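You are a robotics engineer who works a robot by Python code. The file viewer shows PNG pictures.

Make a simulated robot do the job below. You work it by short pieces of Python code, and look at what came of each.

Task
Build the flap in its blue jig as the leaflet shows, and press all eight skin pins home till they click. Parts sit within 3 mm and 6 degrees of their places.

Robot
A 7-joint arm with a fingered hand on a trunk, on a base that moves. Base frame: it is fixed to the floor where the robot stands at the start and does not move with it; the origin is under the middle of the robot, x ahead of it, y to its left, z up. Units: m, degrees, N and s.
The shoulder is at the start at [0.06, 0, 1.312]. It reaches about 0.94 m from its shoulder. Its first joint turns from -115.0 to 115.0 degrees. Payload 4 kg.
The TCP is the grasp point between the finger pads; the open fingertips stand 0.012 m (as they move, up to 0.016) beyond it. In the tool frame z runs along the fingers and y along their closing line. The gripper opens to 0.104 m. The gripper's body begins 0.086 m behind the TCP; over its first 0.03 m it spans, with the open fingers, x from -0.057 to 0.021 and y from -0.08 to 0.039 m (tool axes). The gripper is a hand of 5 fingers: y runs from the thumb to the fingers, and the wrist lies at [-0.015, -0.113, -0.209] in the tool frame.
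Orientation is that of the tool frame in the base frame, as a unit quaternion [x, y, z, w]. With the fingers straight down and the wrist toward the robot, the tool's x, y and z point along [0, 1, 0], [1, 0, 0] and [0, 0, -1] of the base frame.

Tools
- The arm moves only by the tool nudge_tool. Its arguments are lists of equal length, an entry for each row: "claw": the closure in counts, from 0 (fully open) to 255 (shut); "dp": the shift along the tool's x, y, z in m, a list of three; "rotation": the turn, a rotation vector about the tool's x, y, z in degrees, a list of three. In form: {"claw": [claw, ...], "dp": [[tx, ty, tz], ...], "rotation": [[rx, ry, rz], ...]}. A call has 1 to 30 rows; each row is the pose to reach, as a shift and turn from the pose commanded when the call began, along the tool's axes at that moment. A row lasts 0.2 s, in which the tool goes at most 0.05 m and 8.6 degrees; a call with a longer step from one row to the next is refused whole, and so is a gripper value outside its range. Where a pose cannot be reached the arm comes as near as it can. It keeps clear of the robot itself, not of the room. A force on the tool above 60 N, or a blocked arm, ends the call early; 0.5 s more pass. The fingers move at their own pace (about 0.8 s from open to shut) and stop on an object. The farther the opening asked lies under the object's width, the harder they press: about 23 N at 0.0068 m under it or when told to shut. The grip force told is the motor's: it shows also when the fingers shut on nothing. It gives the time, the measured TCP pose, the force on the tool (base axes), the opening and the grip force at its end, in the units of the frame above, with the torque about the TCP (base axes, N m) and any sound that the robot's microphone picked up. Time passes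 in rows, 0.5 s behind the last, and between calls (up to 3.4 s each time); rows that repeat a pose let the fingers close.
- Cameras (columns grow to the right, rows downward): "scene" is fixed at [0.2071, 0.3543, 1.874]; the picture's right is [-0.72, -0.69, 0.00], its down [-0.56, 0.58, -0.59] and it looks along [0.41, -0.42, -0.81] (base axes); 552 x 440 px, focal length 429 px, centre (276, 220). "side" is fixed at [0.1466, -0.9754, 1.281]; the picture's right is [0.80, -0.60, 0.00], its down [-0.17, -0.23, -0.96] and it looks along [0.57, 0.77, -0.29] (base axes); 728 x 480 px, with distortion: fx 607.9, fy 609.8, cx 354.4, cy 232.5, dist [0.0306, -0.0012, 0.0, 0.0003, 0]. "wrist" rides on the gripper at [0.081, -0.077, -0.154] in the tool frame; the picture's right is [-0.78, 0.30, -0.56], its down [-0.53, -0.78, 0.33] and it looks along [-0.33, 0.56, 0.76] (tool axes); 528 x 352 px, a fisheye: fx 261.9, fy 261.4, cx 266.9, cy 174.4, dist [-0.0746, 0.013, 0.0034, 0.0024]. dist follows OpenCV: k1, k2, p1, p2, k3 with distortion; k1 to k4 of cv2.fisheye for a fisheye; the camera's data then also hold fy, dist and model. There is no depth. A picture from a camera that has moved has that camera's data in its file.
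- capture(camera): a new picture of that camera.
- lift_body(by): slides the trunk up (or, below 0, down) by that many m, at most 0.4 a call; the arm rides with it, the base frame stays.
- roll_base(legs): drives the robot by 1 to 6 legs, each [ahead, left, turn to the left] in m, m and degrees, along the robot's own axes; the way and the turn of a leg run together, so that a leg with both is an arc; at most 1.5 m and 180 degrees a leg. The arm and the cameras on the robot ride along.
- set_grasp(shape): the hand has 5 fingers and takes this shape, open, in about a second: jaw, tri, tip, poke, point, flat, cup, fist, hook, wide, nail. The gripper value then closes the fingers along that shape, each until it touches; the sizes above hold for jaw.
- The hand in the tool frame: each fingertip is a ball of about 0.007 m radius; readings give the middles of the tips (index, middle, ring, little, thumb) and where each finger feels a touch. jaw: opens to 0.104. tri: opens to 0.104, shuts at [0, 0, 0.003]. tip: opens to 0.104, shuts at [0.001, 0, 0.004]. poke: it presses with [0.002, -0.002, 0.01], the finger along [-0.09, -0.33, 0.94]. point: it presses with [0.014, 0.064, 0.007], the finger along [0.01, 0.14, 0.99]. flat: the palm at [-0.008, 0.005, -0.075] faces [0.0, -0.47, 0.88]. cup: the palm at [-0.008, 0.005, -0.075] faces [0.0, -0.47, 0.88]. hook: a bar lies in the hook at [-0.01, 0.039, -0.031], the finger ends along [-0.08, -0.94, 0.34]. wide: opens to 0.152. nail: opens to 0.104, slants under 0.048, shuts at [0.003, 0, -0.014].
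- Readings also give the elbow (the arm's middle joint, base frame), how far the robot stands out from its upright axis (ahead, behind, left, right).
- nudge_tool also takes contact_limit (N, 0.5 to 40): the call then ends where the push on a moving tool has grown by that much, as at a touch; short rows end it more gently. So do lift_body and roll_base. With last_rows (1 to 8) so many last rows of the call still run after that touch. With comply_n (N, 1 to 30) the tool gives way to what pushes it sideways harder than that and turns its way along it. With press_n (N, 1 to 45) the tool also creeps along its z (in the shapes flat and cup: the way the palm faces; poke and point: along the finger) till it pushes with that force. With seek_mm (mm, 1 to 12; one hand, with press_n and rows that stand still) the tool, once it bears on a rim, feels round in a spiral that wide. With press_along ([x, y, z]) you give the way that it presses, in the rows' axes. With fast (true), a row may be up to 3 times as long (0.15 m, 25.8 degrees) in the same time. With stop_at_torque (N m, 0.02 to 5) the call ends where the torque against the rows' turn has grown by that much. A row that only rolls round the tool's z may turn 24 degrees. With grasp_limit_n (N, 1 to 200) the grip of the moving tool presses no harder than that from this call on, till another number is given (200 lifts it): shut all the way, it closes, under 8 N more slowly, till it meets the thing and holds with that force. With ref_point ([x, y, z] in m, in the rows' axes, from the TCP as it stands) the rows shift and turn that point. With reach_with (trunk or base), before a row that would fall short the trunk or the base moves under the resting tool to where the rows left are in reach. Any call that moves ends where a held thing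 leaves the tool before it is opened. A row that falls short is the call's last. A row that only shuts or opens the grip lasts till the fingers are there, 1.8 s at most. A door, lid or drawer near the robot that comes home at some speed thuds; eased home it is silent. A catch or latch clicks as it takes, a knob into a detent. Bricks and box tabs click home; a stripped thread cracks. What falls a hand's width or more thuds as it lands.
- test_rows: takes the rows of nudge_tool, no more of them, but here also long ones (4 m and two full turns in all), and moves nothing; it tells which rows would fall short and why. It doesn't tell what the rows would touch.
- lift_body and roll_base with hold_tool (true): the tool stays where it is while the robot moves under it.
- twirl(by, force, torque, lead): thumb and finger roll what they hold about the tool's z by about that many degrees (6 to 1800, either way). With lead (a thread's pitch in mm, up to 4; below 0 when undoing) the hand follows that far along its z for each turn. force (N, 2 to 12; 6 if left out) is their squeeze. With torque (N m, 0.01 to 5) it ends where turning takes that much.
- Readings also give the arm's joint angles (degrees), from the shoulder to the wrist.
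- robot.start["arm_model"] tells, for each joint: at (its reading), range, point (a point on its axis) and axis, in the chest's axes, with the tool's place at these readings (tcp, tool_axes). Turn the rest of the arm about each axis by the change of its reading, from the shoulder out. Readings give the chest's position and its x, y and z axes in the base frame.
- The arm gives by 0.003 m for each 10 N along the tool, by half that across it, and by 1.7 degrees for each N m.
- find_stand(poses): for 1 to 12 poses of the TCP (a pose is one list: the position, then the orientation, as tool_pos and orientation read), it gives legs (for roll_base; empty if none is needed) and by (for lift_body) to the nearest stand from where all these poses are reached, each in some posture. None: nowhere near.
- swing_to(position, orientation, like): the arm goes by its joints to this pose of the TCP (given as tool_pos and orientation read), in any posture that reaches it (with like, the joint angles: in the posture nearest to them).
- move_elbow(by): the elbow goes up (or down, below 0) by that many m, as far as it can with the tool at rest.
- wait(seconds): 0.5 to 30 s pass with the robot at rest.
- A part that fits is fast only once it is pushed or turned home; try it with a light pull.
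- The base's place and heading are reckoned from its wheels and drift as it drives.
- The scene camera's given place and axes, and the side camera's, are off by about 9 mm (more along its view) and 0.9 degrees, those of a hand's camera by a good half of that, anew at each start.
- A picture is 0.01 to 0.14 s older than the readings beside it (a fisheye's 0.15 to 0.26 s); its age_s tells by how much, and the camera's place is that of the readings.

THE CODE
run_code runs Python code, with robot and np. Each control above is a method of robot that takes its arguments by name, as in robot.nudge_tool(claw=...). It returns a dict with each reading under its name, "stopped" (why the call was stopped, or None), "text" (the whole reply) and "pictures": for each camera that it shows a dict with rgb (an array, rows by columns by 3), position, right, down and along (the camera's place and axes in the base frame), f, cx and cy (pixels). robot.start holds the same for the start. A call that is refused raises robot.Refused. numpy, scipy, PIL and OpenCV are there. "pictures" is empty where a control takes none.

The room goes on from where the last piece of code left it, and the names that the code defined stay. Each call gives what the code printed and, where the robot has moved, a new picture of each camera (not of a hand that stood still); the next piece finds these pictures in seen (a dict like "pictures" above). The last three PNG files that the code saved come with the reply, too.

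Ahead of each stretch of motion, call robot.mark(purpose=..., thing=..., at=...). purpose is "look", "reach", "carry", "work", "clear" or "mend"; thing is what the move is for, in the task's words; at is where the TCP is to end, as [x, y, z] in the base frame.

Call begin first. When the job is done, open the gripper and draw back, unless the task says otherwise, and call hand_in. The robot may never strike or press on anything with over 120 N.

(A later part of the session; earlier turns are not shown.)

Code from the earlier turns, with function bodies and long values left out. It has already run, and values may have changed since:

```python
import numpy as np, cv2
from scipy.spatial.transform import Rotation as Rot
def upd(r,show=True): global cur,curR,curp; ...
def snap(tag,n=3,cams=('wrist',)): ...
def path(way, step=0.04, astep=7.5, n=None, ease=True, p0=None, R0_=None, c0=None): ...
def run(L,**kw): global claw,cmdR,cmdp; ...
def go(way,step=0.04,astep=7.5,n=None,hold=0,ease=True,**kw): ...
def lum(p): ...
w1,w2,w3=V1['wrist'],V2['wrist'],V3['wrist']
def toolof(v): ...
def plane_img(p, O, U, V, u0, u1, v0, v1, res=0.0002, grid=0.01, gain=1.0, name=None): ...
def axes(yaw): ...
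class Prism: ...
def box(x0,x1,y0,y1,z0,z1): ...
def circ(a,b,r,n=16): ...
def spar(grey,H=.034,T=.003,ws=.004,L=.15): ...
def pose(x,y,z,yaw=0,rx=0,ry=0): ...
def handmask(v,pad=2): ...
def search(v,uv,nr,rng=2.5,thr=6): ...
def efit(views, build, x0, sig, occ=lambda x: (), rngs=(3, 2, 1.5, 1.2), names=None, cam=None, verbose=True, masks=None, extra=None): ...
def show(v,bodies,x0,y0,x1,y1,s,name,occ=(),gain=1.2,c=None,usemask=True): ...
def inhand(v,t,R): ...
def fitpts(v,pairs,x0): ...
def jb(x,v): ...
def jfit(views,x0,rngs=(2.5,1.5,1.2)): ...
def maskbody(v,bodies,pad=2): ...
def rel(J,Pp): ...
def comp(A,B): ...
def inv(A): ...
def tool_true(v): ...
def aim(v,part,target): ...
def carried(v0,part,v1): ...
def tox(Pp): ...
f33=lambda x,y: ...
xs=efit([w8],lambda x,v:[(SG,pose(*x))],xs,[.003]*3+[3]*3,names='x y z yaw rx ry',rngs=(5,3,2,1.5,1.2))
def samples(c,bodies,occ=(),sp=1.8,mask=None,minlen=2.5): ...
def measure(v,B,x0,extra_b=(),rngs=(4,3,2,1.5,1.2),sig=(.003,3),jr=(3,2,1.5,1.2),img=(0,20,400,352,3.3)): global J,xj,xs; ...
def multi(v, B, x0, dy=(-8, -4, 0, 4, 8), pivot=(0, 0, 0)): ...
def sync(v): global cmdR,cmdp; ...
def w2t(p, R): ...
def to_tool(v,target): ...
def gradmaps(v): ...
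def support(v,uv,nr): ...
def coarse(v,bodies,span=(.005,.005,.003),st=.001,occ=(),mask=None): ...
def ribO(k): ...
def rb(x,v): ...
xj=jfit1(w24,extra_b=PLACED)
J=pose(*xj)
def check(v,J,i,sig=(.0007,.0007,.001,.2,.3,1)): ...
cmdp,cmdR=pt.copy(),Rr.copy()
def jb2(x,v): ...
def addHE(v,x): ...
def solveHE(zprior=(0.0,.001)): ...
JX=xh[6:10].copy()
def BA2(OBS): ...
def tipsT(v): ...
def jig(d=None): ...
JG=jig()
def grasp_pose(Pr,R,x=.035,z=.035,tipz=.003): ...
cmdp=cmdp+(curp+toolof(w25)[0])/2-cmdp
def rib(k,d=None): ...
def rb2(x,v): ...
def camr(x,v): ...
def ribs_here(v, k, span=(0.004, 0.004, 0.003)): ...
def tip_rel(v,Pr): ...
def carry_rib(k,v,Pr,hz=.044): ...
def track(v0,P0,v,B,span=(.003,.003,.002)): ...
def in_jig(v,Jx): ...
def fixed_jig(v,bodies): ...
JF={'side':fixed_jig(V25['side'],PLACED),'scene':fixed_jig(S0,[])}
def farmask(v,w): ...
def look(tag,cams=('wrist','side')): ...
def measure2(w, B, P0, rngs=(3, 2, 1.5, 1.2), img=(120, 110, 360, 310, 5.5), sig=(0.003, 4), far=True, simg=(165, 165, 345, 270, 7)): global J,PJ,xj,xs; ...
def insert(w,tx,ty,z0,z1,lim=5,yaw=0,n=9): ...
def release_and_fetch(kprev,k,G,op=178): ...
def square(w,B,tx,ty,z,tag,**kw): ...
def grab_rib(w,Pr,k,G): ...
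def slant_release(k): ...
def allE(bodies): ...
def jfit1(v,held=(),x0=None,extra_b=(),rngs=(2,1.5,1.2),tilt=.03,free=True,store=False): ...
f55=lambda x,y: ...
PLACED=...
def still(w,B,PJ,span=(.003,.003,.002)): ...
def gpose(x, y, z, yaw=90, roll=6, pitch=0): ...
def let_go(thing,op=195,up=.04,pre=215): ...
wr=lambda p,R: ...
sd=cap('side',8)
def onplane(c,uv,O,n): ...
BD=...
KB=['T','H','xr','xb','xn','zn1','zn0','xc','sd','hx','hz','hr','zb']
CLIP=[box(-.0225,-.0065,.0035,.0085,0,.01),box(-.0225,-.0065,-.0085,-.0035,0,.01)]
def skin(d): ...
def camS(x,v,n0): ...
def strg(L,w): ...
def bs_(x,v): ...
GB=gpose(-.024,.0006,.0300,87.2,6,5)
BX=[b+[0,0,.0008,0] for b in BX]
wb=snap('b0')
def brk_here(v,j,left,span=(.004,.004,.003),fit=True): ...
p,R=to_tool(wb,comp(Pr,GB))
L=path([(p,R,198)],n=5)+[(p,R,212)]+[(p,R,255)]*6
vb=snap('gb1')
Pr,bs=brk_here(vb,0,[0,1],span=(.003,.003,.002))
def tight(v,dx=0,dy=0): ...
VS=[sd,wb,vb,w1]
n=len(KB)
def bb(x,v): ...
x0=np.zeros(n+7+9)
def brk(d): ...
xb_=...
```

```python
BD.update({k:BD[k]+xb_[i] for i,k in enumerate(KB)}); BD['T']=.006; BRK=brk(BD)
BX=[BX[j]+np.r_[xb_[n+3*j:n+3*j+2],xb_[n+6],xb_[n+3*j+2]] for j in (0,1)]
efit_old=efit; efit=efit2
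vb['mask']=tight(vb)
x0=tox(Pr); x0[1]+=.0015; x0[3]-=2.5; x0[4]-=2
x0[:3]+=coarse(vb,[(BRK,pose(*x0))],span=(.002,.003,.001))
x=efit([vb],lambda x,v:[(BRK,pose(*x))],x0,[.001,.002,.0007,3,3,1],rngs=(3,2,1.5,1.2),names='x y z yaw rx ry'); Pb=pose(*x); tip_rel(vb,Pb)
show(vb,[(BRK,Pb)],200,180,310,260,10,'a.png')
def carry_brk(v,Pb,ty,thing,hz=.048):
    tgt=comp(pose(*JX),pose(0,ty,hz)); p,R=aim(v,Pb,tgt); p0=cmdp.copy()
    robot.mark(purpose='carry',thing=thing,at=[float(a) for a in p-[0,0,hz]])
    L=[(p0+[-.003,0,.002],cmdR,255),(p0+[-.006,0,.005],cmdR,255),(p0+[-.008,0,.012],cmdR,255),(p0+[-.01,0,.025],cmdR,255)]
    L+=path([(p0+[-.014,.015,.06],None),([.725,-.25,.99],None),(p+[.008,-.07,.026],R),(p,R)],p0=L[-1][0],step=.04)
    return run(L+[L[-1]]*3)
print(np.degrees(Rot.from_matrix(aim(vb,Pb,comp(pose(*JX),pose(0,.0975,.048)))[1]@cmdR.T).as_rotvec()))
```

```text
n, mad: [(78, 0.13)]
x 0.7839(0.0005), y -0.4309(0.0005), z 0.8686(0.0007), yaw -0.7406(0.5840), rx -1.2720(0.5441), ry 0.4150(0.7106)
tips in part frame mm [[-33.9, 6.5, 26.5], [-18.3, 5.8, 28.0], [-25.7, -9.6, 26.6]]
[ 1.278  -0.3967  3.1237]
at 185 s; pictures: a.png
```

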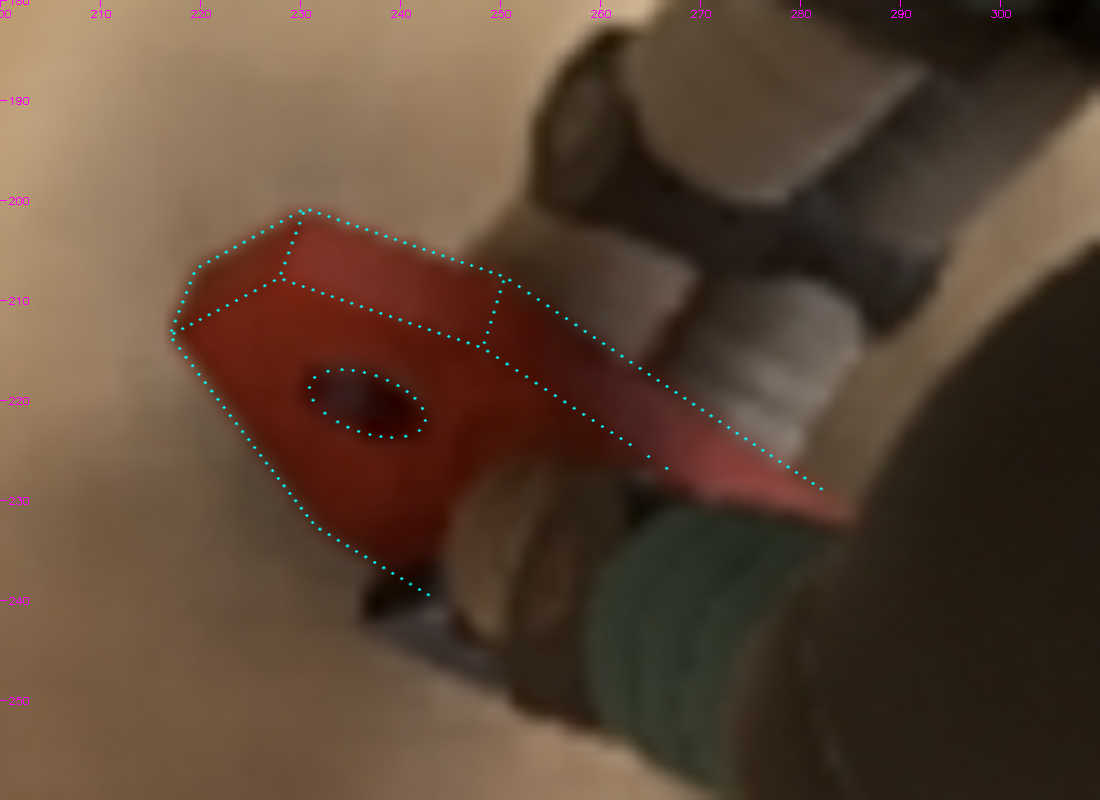

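```python
def measure3(w,B,P0,mk=tight,rngs=(3,2,1.5,1.2),img=(180,150,330,290,7.5),sig=(.003,4),simg=(185,175,285,250,9),far=True):
    global xs,xj,J,PJ
    w['mask']=mk(w)
    x0=tox(P0); x0[:3]+=coarse(w,[(B,P0)],span=(.003,.003,.002))
    x=efit([w],lambda x,v:[(B,pose(*x))],x0,[sig[0]]*3+[sig[1]]*3,rngs=rngs,verbose=False)
    w.pop('mask'); xj=jfit1(w,[(B,pose(*x))],extra_b=PLACED); J=pose(*xj); w['mask']=mk(w)
    vs=[w]+(w.get('far',[]) if far else []); cams=[in_jig(w,xj)]+[in_jig(f,JF[f['cam']]) for f in vs[1:]]
    cam=lambda x,v:cams[[i for i,a in enumerate(vs) if a is v][0]]
    occ=[(JG,pose(0,0,0))]+PLACED
    x=efit(vs,lambda x,v:[(B,pose(*x))],tox(comp(inv(J),pose(*x))),[sig[0]]*3+[sig[1]]*3,cam=cam,occ=lambda x:occ,rngs=(2,1.5,1.2),names='x y z yaw rx ry')
    PJ=pose(*x); xs=tox(comp(J,PJ)); print('JIG mm',np.round(x[:3]*1e3,2),'yaw rx ry',np.round(x[3:],2)); tip_rel(w,pose(*xs))
    if img:
        show(w,[(B,PJ)]+occ,*img,'a.png',c=cams[0])
        if len(vs)>1: show(vs[1],[(B,PJ)],*simg,'b.png',c=cams[1],occ=occ,gain=1.3)
    return x
carry_brk(vb,Pb,.0975,'first red bracket')
w=look('b1'); x=measure3(w,BRK,carried(vb,Pb,w))
```

```text
t 191.0 pos [0.644  0.2714 0.9615] pos-cmd mm [ 1.9 -1.7 -1.2] rot-cmd [0.3  0.17 0.19] F [0.2, 0.8, -0.1] T [-0.02, 0.02, -0.01] open 0.0012 grip 10.9 q [-9.1, 45.9, 38.5, 98.4, 32.3, 17.3, -92.2] stopped None
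   > mean force: [-0.29, 0.11, -0.58]
   > touch: [[0.0096, 0.0019, 0.003], [-0.0082, 0.0009, 0.0034], -, -, [-0.0007, -0.0048, 0.0026]]
   > joints allow a turn about the tool's z of: [360.0, -150.0]
n, mad: [(1256, 0.28)]
jx 0.6758(0.0001), jy 0.1753(0.0001), jz 0.8812(0.0001), jyaw 2.3281(0.0216), rx -0.0094(0.0285), ry 0.0302(0.0273)
   parts [[0.1, 0.2, 0.4, 0.0], [0.1, 0.1, 0.8, 0.0], [-0.2, -0.2, -1.6, -0.0], [-0.0, 0.0, 0.0, -0.0], [-0.0, -0.0, -0.1, -0.0], [0.0, 0.0, 0.0, -0.0], [0.0, -0.5, -0.1, 0.0]]
n, mad: [(75, 0.14), (45, 0.31)]
x -0.0015(0.0004), y 0.0969(0.0005), z 0.0498(0.0005), yaw -2.7364(0.5594), rx 2.4937(0.4222), ry 0.3140(0.6868)
JIG mm [-1.46 96.93 49.85] yaw rx ry [-2.74  2.49  0.31]
tips in part frame mm [[-36.3, 6.4, 25.9], [-17.8, 7.1, 27.7], [-25.7, -9.3, 26.8]]
at 191 s; pictures: scene, wrist, side, a.png, b.png
```

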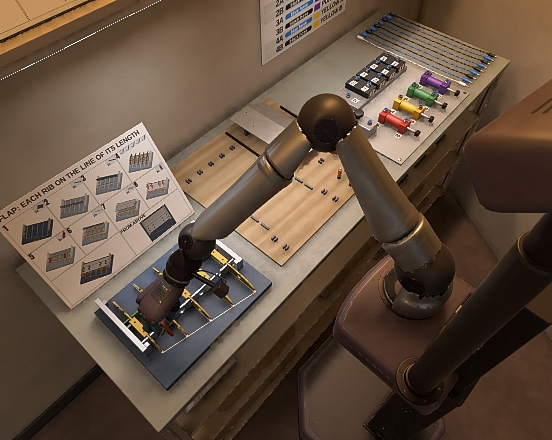

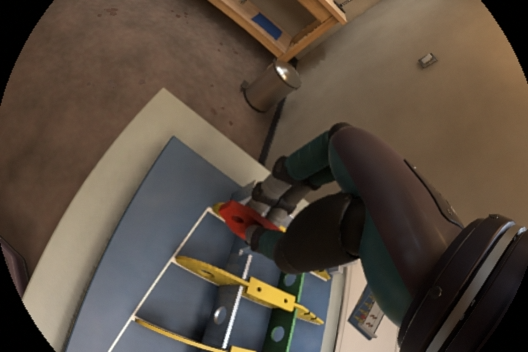

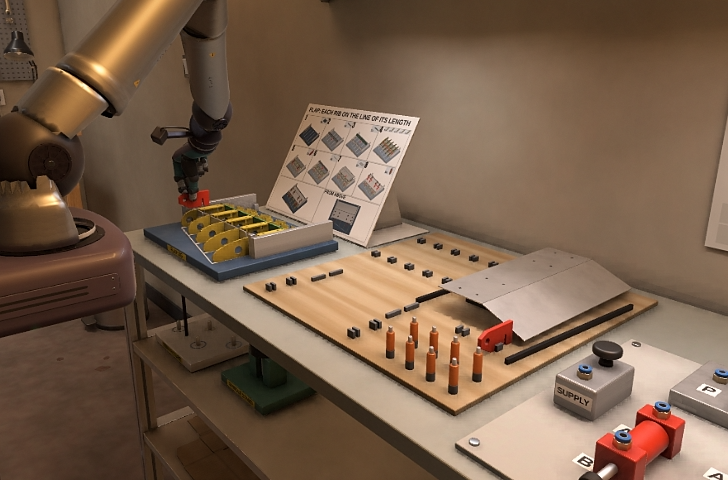

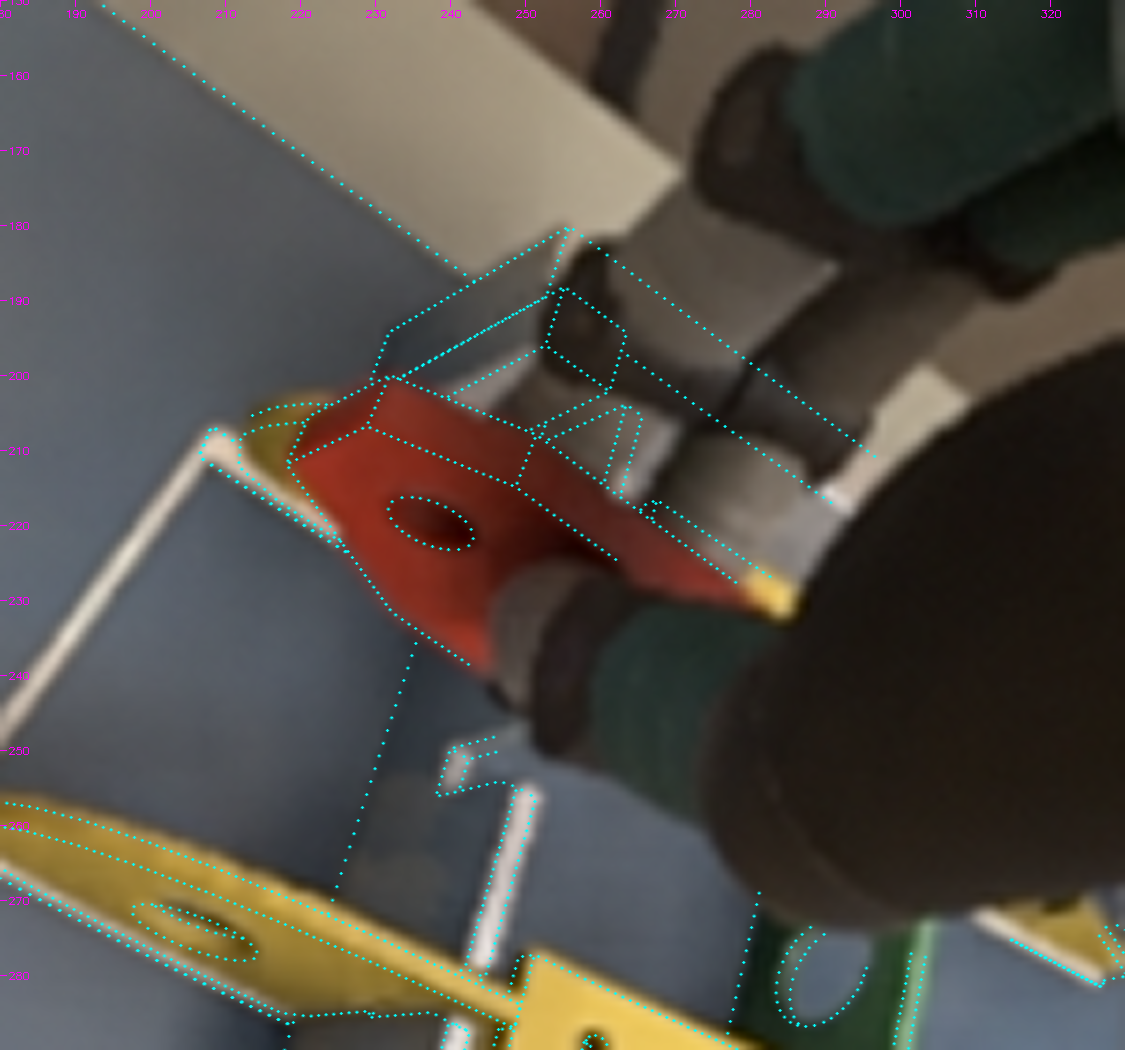

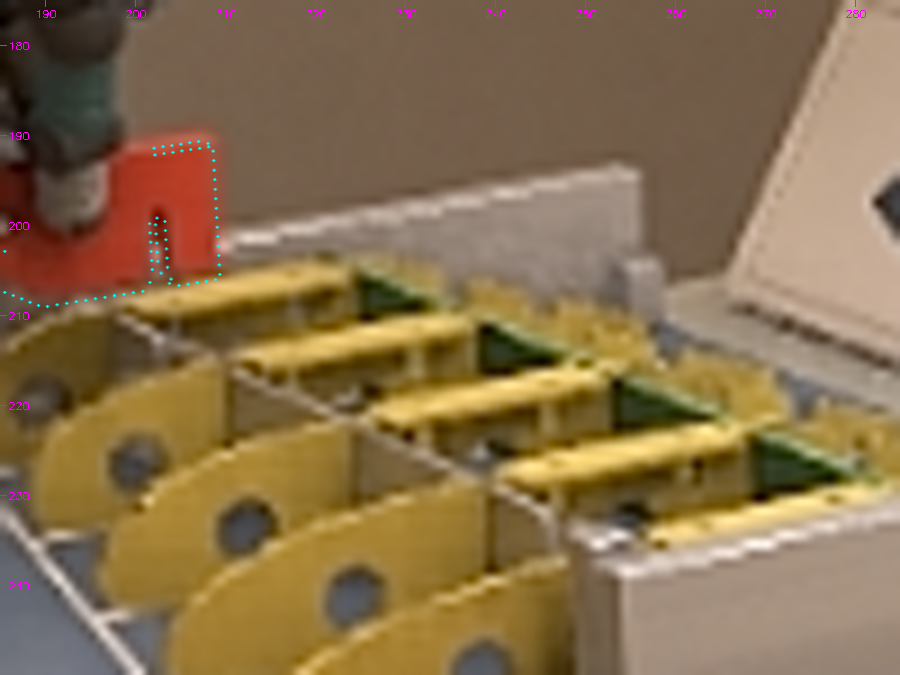

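```python
def square3(w,B,tx,ty,z,tag,yaw=0,**kw):
    p,R=aim(w,pose(*xs),comp(J,pose(tx,ty,z,yaw)))
    go([(p,R)],step=.006,astep=2.5,hold=3)
    v=look(tag); x=measure3(v,B,carried(w,pose(*xs),v),**kw); return v,x
w,x=square3(w,BRK,0,.0975,.038,'b2',simg=(170,180,235,225,13),img=(200,180,310,280,9))
```

```text
t 192.6 pos [0.6433 0.275  0.9522] pos-cmd mm [-0.1  1.2  1.5] rot-cmd [0.27 0.08 0.06] F [-0.1, 0.4, -0.2] T [-0.02, -0.03, 0.0] open 0.0012 grip 10.6 q [-12.7, 46.5, 35.0, 96.2, 29.9, 19.7, -90.8] stopped None
   > mean force: [-0.24, 0.1, -0.25]
   > touch: [[0.0095, 0.0019, 0.0027], [-0.0086, 0.001, 0.0024], -, -, [-0.0001, -0.0054, 0.003]]
   > joints allow a turn about the tool's z of: [360.0, -150.0]
n, mad: [(1280, 0.24)]
jx 0.6740(0.0000), jy 0.1782(0.0001), jz 0.8817(0.0001), jyaw 2.3371(0.0199), rx -0.0183(0.0284), ry 0.0227(0.0265)
   parts [[0.1, 0.1, 0.4, 0.0], [0.2, 0.1, 0.9, 0.1], [-0.2, -0.4, -2.1, -0.0], [-0.0, -0.0, 0.0, 0.0], [-0.0, 0.0, -0.1, 0.0], [-0.0, -0.0, 0.0, 0.0], [0.0, -0.8, -0.5, 0.0]]
n, mad: [(77, 0.1), (45, 0.27)]
x -0.0019(0.0004), y 0.0957(0.0004), z 0.0428(0.0005), yaw -0.6701(0.4967), rx 0.8877(0.4162), ry -0.6311(0.6932)
JIG mm [-1.88 95.7  42.84] yaw rx ry [-0.67  0.89 -0.63]
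tips in part frame mm [[-35.1, 8.3, 22.8], [-16.6, 9.1, 24.3], [-24.4, -7.3, 23.8]]
at 193 s; pictures: scene, wrist, side, a.png, b.png
```

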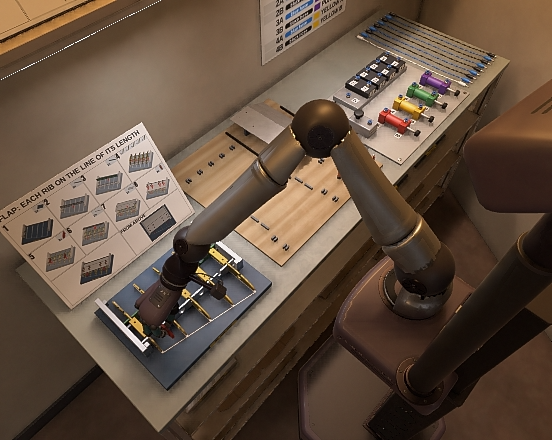

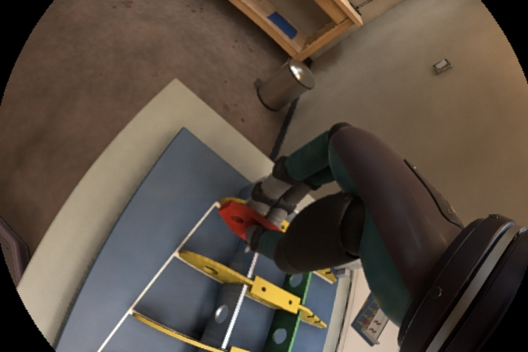

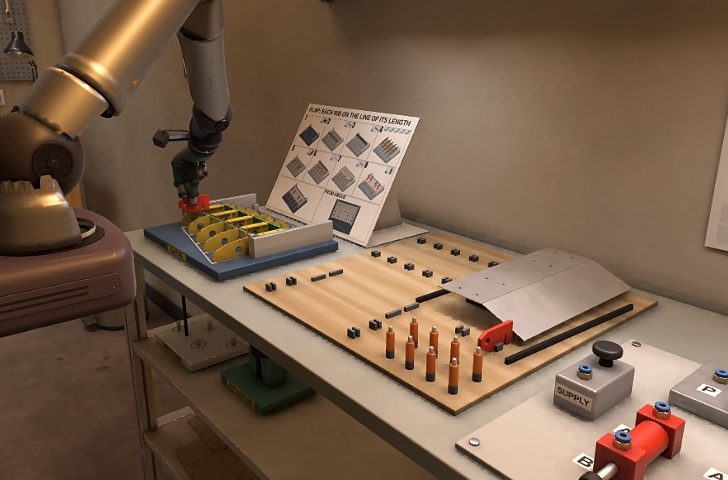

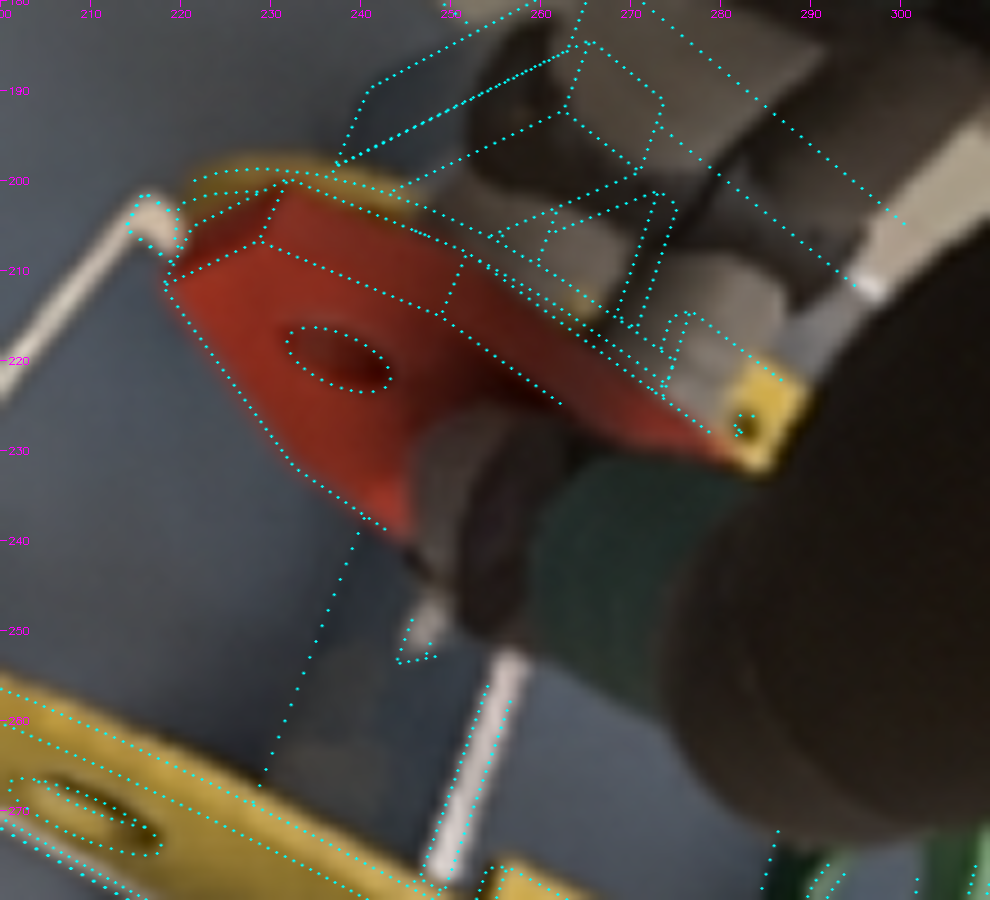

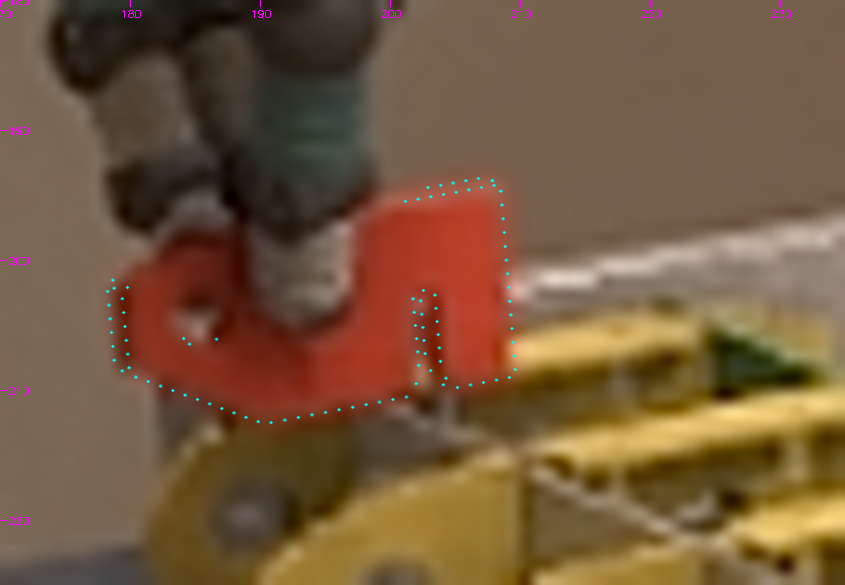

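```python
xs=tox(comp(J,pose(-.0011,.0970,.0408,-.5,.8,-.3)))
r=insert(w,0,.0975,.0375,-.002,lim=3.5,n=10)
w0=w; w=look('b3'); x=measure3(w,BRK,carried(w0,pose(*xs),w),simg=(170,180,235,245,11),img=(190,170,310,280,8),far=False)
```

```text
t 195.6 pos [0.6437 0.2757 0.9098] pos-cmd mm [-0.9  1.1  1.8] rot-cmd [ 0.48 -0.12 -0.01] F [-0.7, 0.6, 2.6] T [0.01, 0.03, 0.0] open 0.0013 grip 11.1 q [-12.8, 52.6, 35.3, 95.1, 28.2, 16.4, -93.2] stopped None
   > mean force: [0.28, 0.29, 2.08]
   > touch: [[0.0083, 0.0023, 0.0029], [-0.0081, 0.0011, 0.0033], -, -, [-0.0002, -0.005, 0.0032]]
   > joints allow a turn about the tool's z of: [360.0, -140.0]
n, mad: [(1198, 0.22)]
jx 0.6750(0.0000), jy 0.1767(0.0000), jz 0.8815(0.0001), jyaw 2.3645(0.0194), rx -0.0238(0.0280), ry 0.0263(0.0257)
   parts [[0.0, 0.1, 0.8, 0.0], [0.2, 0.2, 1.3, 0.1], [-0.2, -0.4, -1.0, -0.0], [-0.0, -0.0, -0.0, 0.0], [-0.1, 0.1, -0.3, 0.0], [0.0, 0.0, -0.0, 0.0], [-0.0, -0.4, 0.5, 0.0]]
n, mad: [(83, 0.09)]
x 0.0008(0.0009), y 0.0978(0.0014), z -0.0003(0.0021), yaw 1.2989(0.7771), rx 0.4453(0.7025), ry -0.6270(1.0606)
JIG mm [ 0.77 97.85 -0.35] yaw rx ry [ 1.3   0.45 -0.63]
tips in part frame mm [[-35.6, 7.2, 24.3], [-17.1, 7.6, 25.9], [-25.3, -8.7, 25.4]]
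at 196 s; pictures: scene, wrist, side, a.png
```

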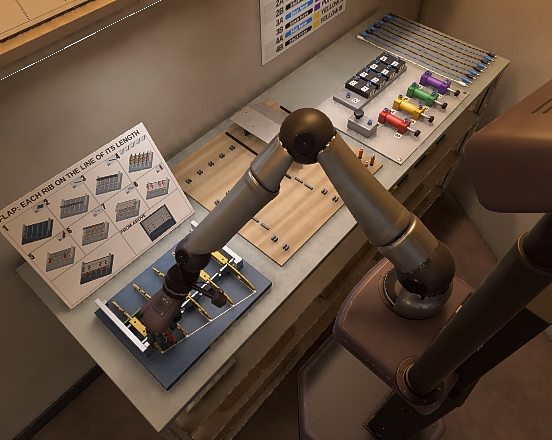

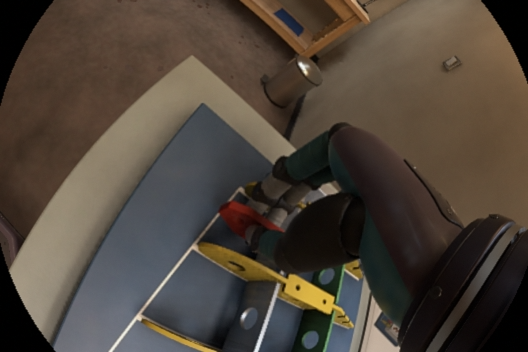

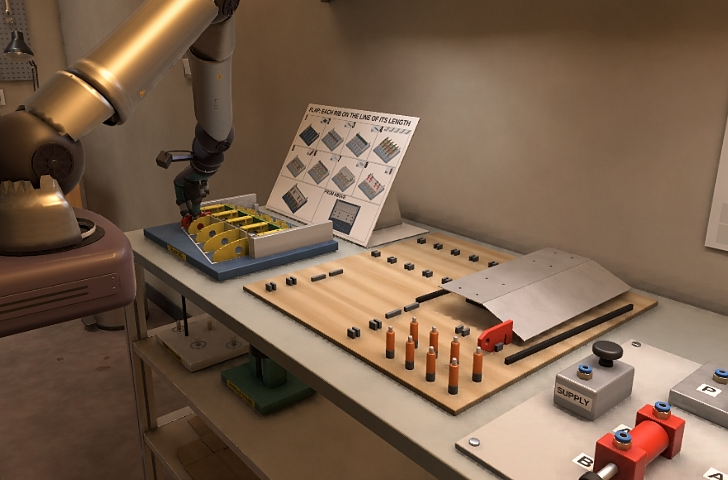

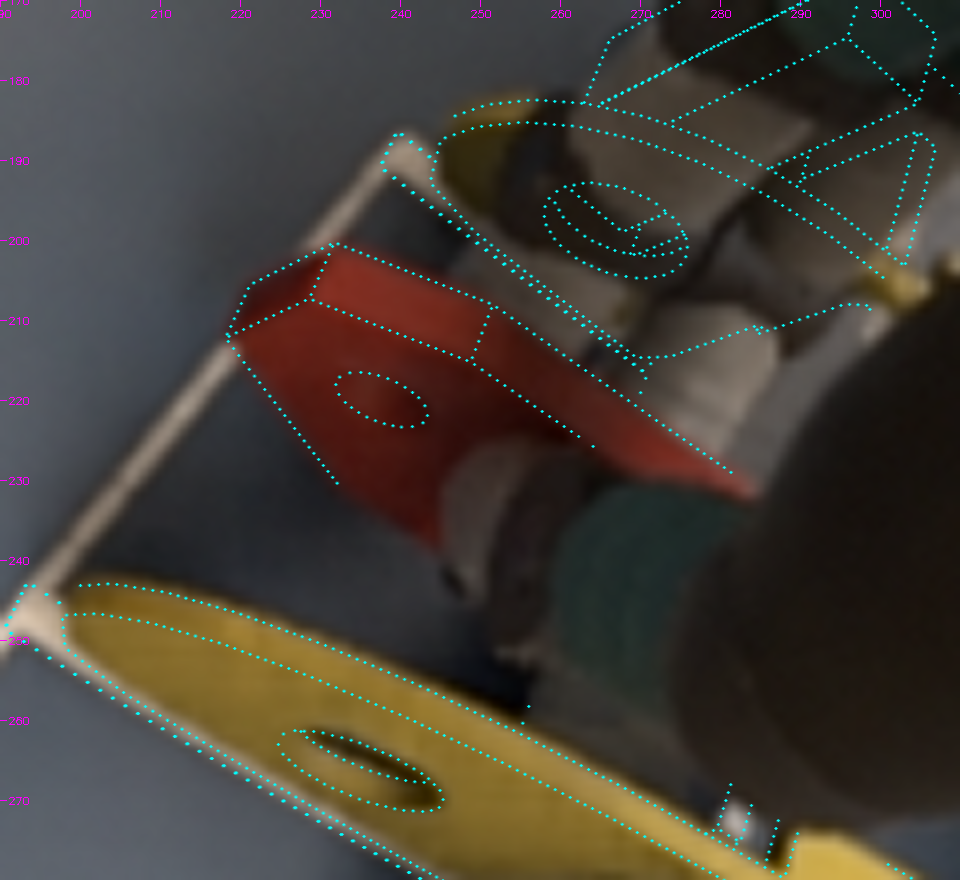

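```python
PLACED.append((BRK,pose(0,.0975,0)))
let_go('first red bracket',op=218,up=.034,pre=222)
wchk=snap('b4')
p,R=comp(pose(*BX[1]),gpose(-.024,.0006,.0295,88.5,6,7)); GB=gpose(-.024,.0006,.0295,88.5,6,7)
robot.mark(purpose='reach',thing='second red bracket',at=[float(a) for a in p])
way=[(cmdp+[.004,-.04,.028],None,205),([.725,-.22,.985],R,195),(p+[-.004,.025,.055],R,196),(p+[0,0,.031],R,196)]
go(way,hold=3)
wb2=snap('b5')
Pr,bs=brk_here(wb2,1,[1]); tip_rel(wb2,Pr)
show(wb2,bs,120,140,380,352,4.5,'a.png')
xj=jfit1(wchk,extra_b=PLACED[:-1]); cj=in_jig(wchk,xj); wchk['mask']=tight(wchk,-2,6)
x=efit([wchk],lambda x,v:[(BRK,pose(*x))],[0,.0975,0,0,0,0],[.001,.001,.001,3,2,1],cam=lambda x,v:cj,occ=lambda x:[(JG,pose(0,0,0))]+PLACED[:-1],names='x y z yaw rx ry')
show(wchk,[(BRK,pose(*x))],170,170,310,290,7,'b.png',c=cj,occ=PLACED[:-1])
```

```text
t 198.0 pos [0.6455 0.2732 0.9413] pos-cmd mm [ 0.9 -1.4 -0.7] rot-cmd [ 0.25 -0.13 -0.02] F [0.6, 0.0, -0.5] T [0.0, -0.04, -0.01] open 0.0145 grip 0.0 q [-14.1, 47.3, 33.2, 95.4, 30.9, 20.2, -92.2] stopped None
   > joints allow a turn about the tool's z of: [360.0, -150.0]
t 203.7 pos [ 0.7668 -0.4904  0.9232] pos-cmd mm [ 5.6 -0.6 -5.3] rot-cmd [0.24 0.16 0.39] F [0.6, -0.1, 1.2] T [0.01, -0.01, 0.0] open 0.0231 grip 0.1 q [50.7, 78.4, 23.2, 29.5, 12.4, 99.7, -135.1] stopped None
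   > mean force: [0.0, -0.17, -0.22]
   > joints allow a turn about the tool's z of: [280.0, -20.0]
n, mad: [(258, 0.15)]
shift [-0.7 -1.   0.7  0.4  0.4] [-0.4  0.1] [-0.2 -0.3 -0.3]
tips in part frame mm [[-27.8, 20.2, 50.8], [-10.5, 19.9, 53.2], [-18.6, -19.4, 49.5]]
n, mad: [(1404, 0.27)]
jx 0.6740(0.0000), jy 0.1764(0.0000), jz 0.8830(0.0001), jyaw 2.3551(0.0198), rx -0.0233(0.0284), ry 0.0340(0.0266)
   parts [[0.1, -0.1, 0.5, 0.0], [0.3, -0.0, 1.1, 0.1], [-0.2, -0.5, -1.7, -0.0], [0.0, 0.0, 0.0, 0.0], [0.1, -0.2, -0.1, -0.0], [0.0, 0.0, 0.0, -0.0], [0.1, 0.2, -0.6, 0.0]]
n, mad: [(84, 0.09)]
x 0.0003(0.0005), y 0.0978(0.0004), z 0.0003(0.0009), yaw 1.9095(0.4857), rx -1.2306(0.4539), ry -0.1635(0.7334)
at 204 s; pictures: scene, wrist, side, a.png, b.png
```

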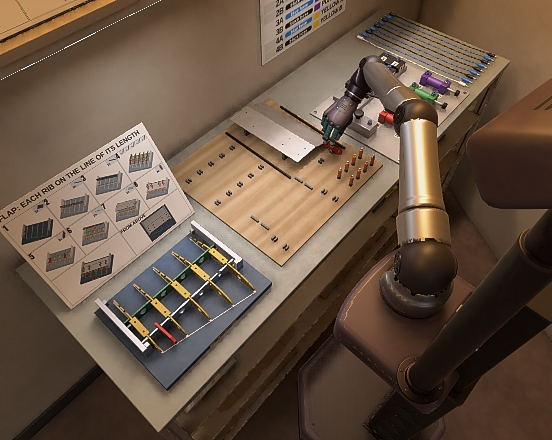

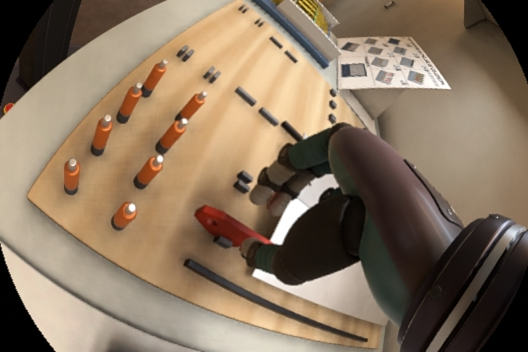

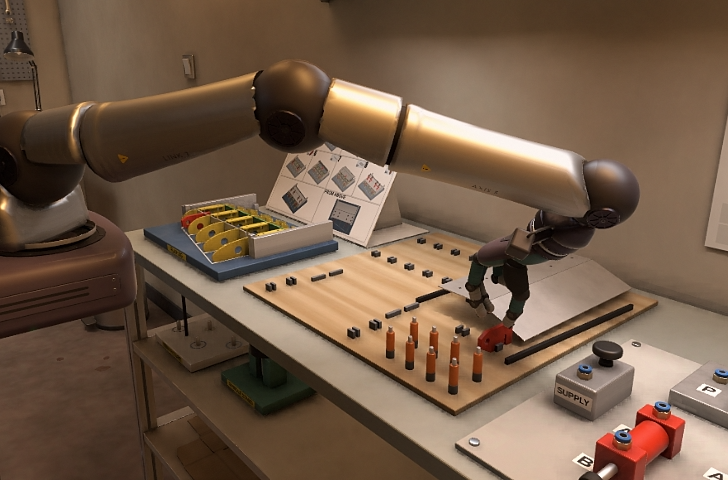

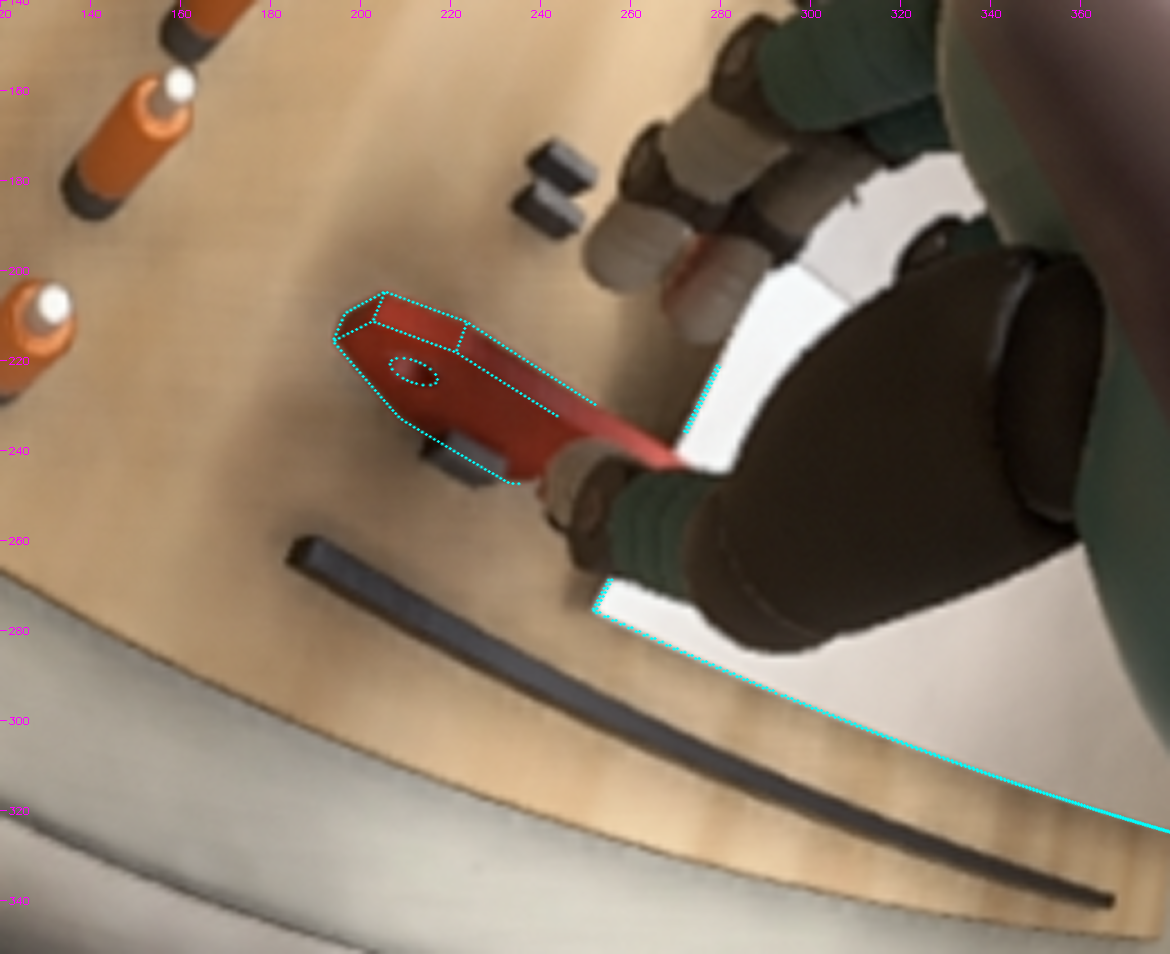

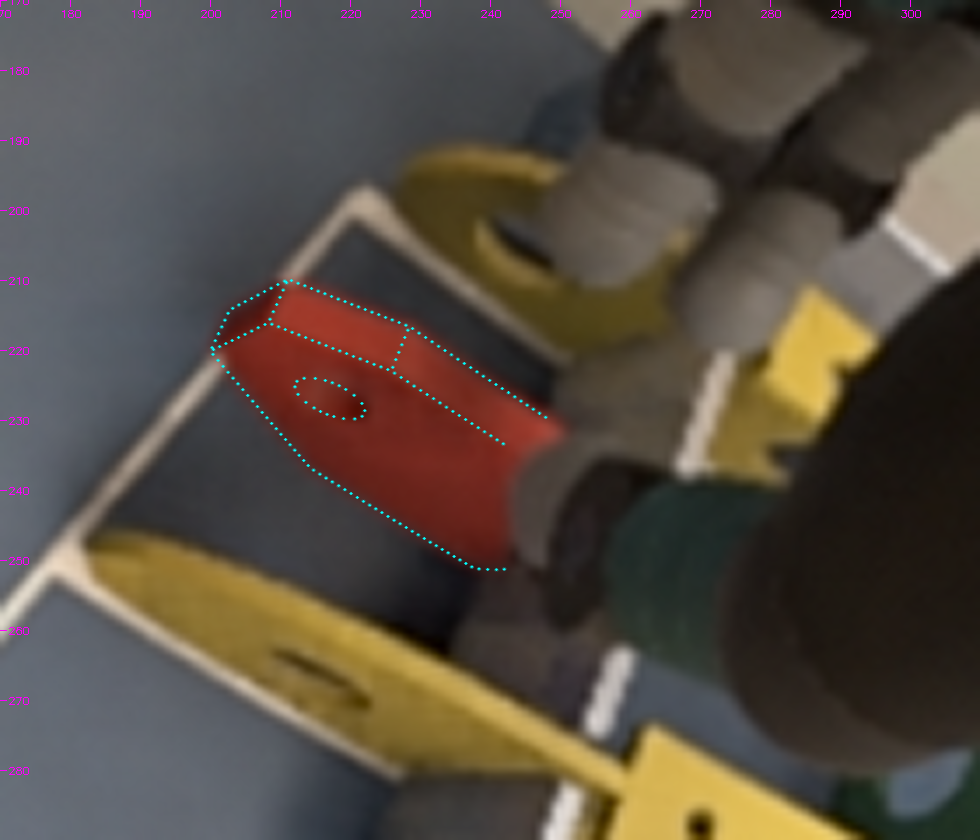

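```python
p,R=to_tool(wb2,comp(Pr,GB)); p=p+.4*(curp-cmdp)
go([(p,R,198)],n=5,hold=1)
wb3=snap('b6'); Pr,bs=brk_here(wb3,1,[1]); tip_rel(wb3,Pr); print(np.round((to_tool(wb3,comp(Pr,GB))[0]-cmdp)*1e3,1))
```

```text
t 205.3 pos [ 0.7616 -0.4885  0.8985] pos-cmd mm [ 3.2  1.7 -3.5] rot-cmd [0.32 0.08 0.11] F [-0.2, 0.4, 0.5] T [0.0, 0.0, 0.01] open 0.0229 grip 0.1 q [51.6, 79.1, 23.0, 32.5, 12.3, 96.0, -136.3] stopped None
   > joints allow a turn about the tool's z of: [300.0, -30.0]
n, mad: [(166, 0.15)]
shift [-0.5 -2.1  2.   0.2  0.4] [-0.5 -0.1] [ 0.  -0.3 -0.1]
tips in part frame mm [[-31.9, 22.1, 26.3], [-15.1, 21.3, 28.9], [-23.3, -17.6, 25.1]]
[-0.5 -1.8  0.1]
at 205 s; pictures: scene, wrist, side
```

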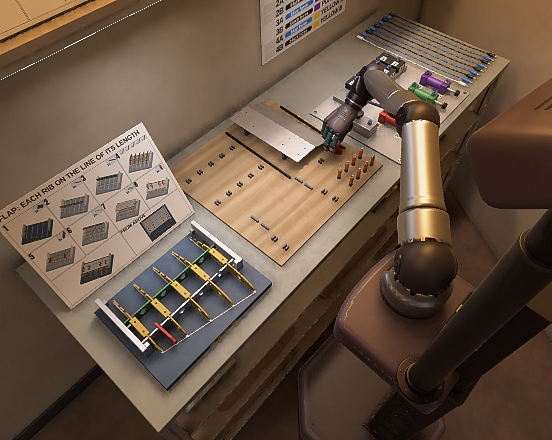

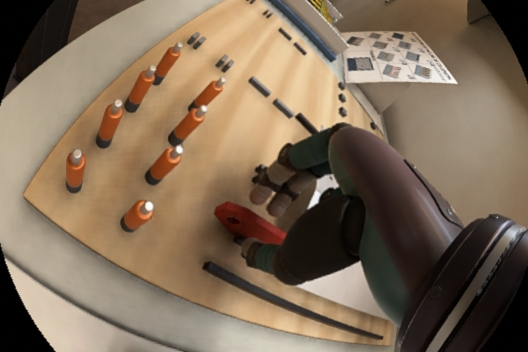

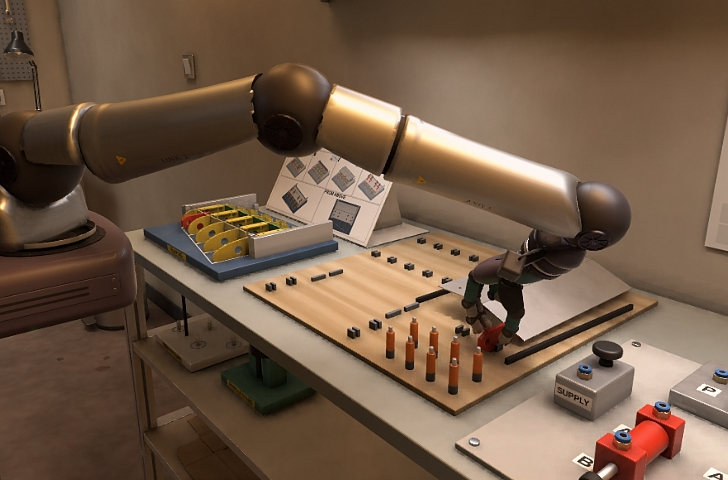

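```python
p=cmdp+[-.0005,-.002,0]
run([(p,cmdR,210)]+[(p,cmdR,255)]*6,grasp_limit_n=11)
vb2=snap('gb2'); vb2['mask']=tight(vb2)
x0=tox(Pr); x0[:3]+=coarse(vb2,[(BRK,pose(*x0))],span=(.003,.003,.001))
x=efit([vb2],lambda x,v:[(BRK,pose(*x))],x0,[.001,.002,.0007,3,3,1],rngs=(3,2,1.5,1.2),names='x y z yaw rx ry'); Pb=pose(*x); tip_rel(vb2,Pb)
show(vb2,[(BRK,Pb)],200,180,310,260,8,'a.png')
```

```text
t 207.4 pos [ 0.7617 -0.4915  0.8983] pos-cmd mm [ 3.8  0.7 -3.7] rot-cmd [0.32 0.08 0.11] F [0.6, -1.0, -0.9] T [-0.01, -0.03, -0.01] open 0.0002 grip 10.7 q [51.6, 79.3, 22.9, 32.0, 12.2, 96.3, -136.3] stopped None
   > mean force: [0.18, -0.56, 0.25]
   > touch: [[0.0077, 0.0035, 0.0045], [-0.0079, 0.0035, 0.0038], -, -, [-0.001, -0.0032, 0.0042]]
   > joints allow a turn about the tool's z of: [300.0, -30.0]
n, mad: [(87, 0.12)]
x 0.7841(0.0005), y -0.4913(0.0005), z 0.8709(0.0006), yaw 0.5103(0.5323), rx -0.4960(0.4603), ry 0.2926(0.6191)
tips in part frame mm [[-30.7, 8.4, 24.3], [-15.1, 7.9, 26.6], [-22.8, -7.6, 24.0]]
at 207 s; pictures: scene, wrist, side, a.png
```

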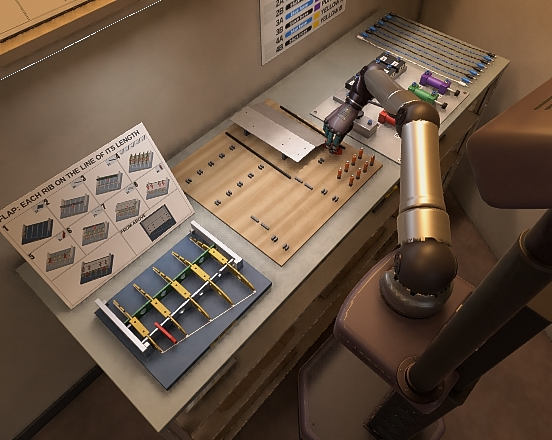

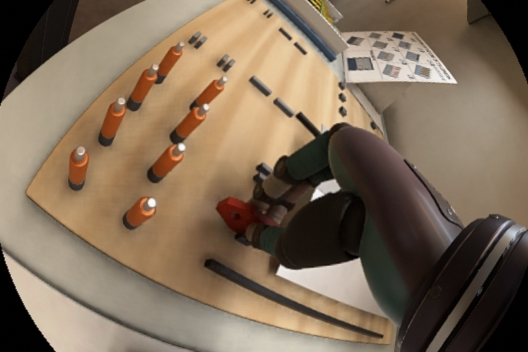

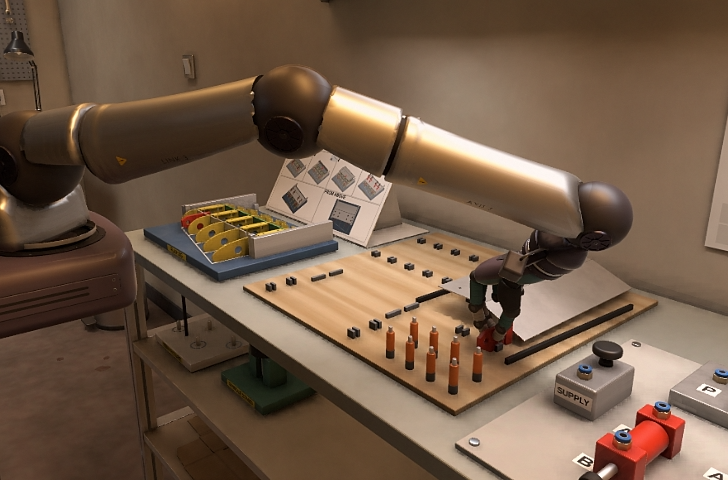

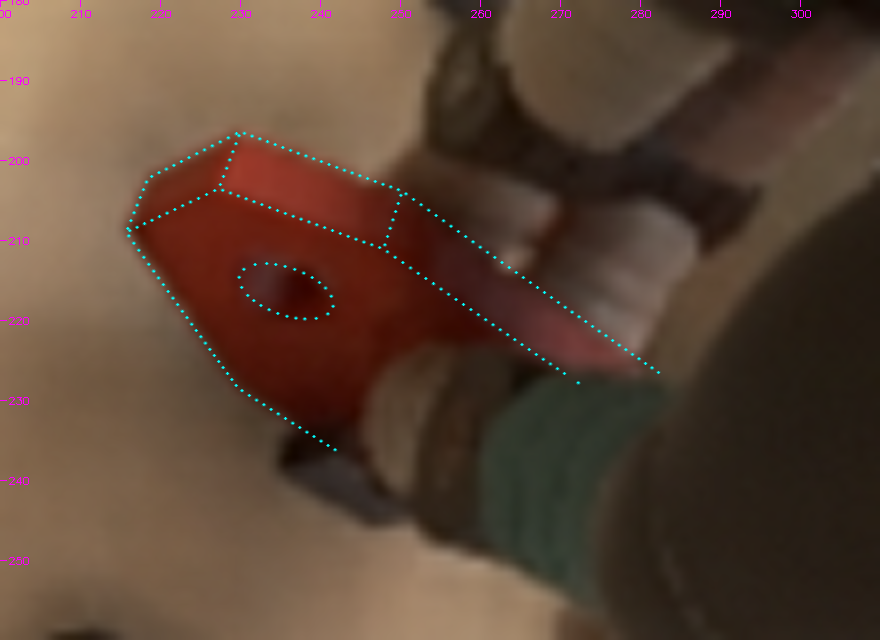

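```python
def aim_far(v,part,target):
    p,R=aim(v,part,target); return p+(curp-cmdp),R
tgt=comp(pose(*JX),pose(0,-.0975,.046)); p,R=aim_far(vb2,Pb,tgt); p0=cmdp.copy()
robot.mark(purpose='carry',thing='second red bracket',at=[float(a) for a in p-[0,0,.046]])
L=[(p0+[-.003,0,.002],cmdR,255),(p0+[-.006,0,.005],cmdR,255),(p0+[-.008,0,.012],cmdR,255),(p0+[-.01,0,.025],cmdR,255)]
L+=path([(p0+[-.014,.015,.06],None),([.725,-.3,.99],None),(p+[.008,-.07,.03],R),(p+[0,-.015,.012],R),(p,R)],p0=L[-1][0],step=.04)
run(L+[L[-1]]*3)
w=look('b7'); x=measure3(w,BRK,carried(vb2,Pb,w),mk=lambda v:tight(v,0,-2),simg=(195,190,265,245,12),img=(190,170,310,280,8))
```

```text
t 213.2 pos [0.6565 0.08   0.9528] pos-cmd mm [ 1.   1.5 -2.1] rot-cmd [0.39 0.16 0.1 ] F [0.1, -0.3, 0.6] T [0.01, 0.01, -0.01] open 0.0002 grip 10.9 q [22.4, 40.6, 44.0, 114.5, 38.4, 24.9, -118.5] stopped None
   > mean force: [0.07, 0.06, -0.7]
   > touch: [[0.0086, 0.0029, 0.0037], [-0.0073, 0.0025, 0.0038], -, -, [0.0008, -0.0031, 0.0039]]
   > joints allow a turn about the tool's z of: [360.0, -170.0]
n, mad: [(2413, 0.28)]
jx 0.6716(0.0000), jy 0.1760(0.0000), jz 0.8818(0.0001), jyaw 2.3176(0.0149), rx -0.0445(0.0218), ry 0.0247(0.0268)
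   parts [[-0.1, 0.3, 0.2, 0.0], [0.1, 0.0, 0.5, 0.0], [-0.2, 0.1, -0.7, 0.0], [-0.2, 0.1, -1.1, 0.0], [-0.1, 0.1, -0.8, 0.0], [-0.1, -0.5, -1.8, -0.0], [-0.2, 0.0, -0.9, 0.0], [-0.0, 0.1, -0.1, 0.0]]
n, mad: [(81, 0.21), (45, 0.18)]
x 0.0007(0.0004), y -0.0962(0.0004), z 0.0436(0.0005), yaw -0.3552(0.4537), rx 1.8885(0.4208), ry 0.6224(0.5870)
JIG mm [  0.73 -96.25  43.57] yaw rx ry [-0.36  1.89  0.62]
tips in part frame mm [[-30.8, 8.9, 23.3], [-15.2, 8.6, 25.7], [-22.8, -7.0, 23.5]]
at 213 s; pictures: scene, wrist, side, a.png, b.png
```

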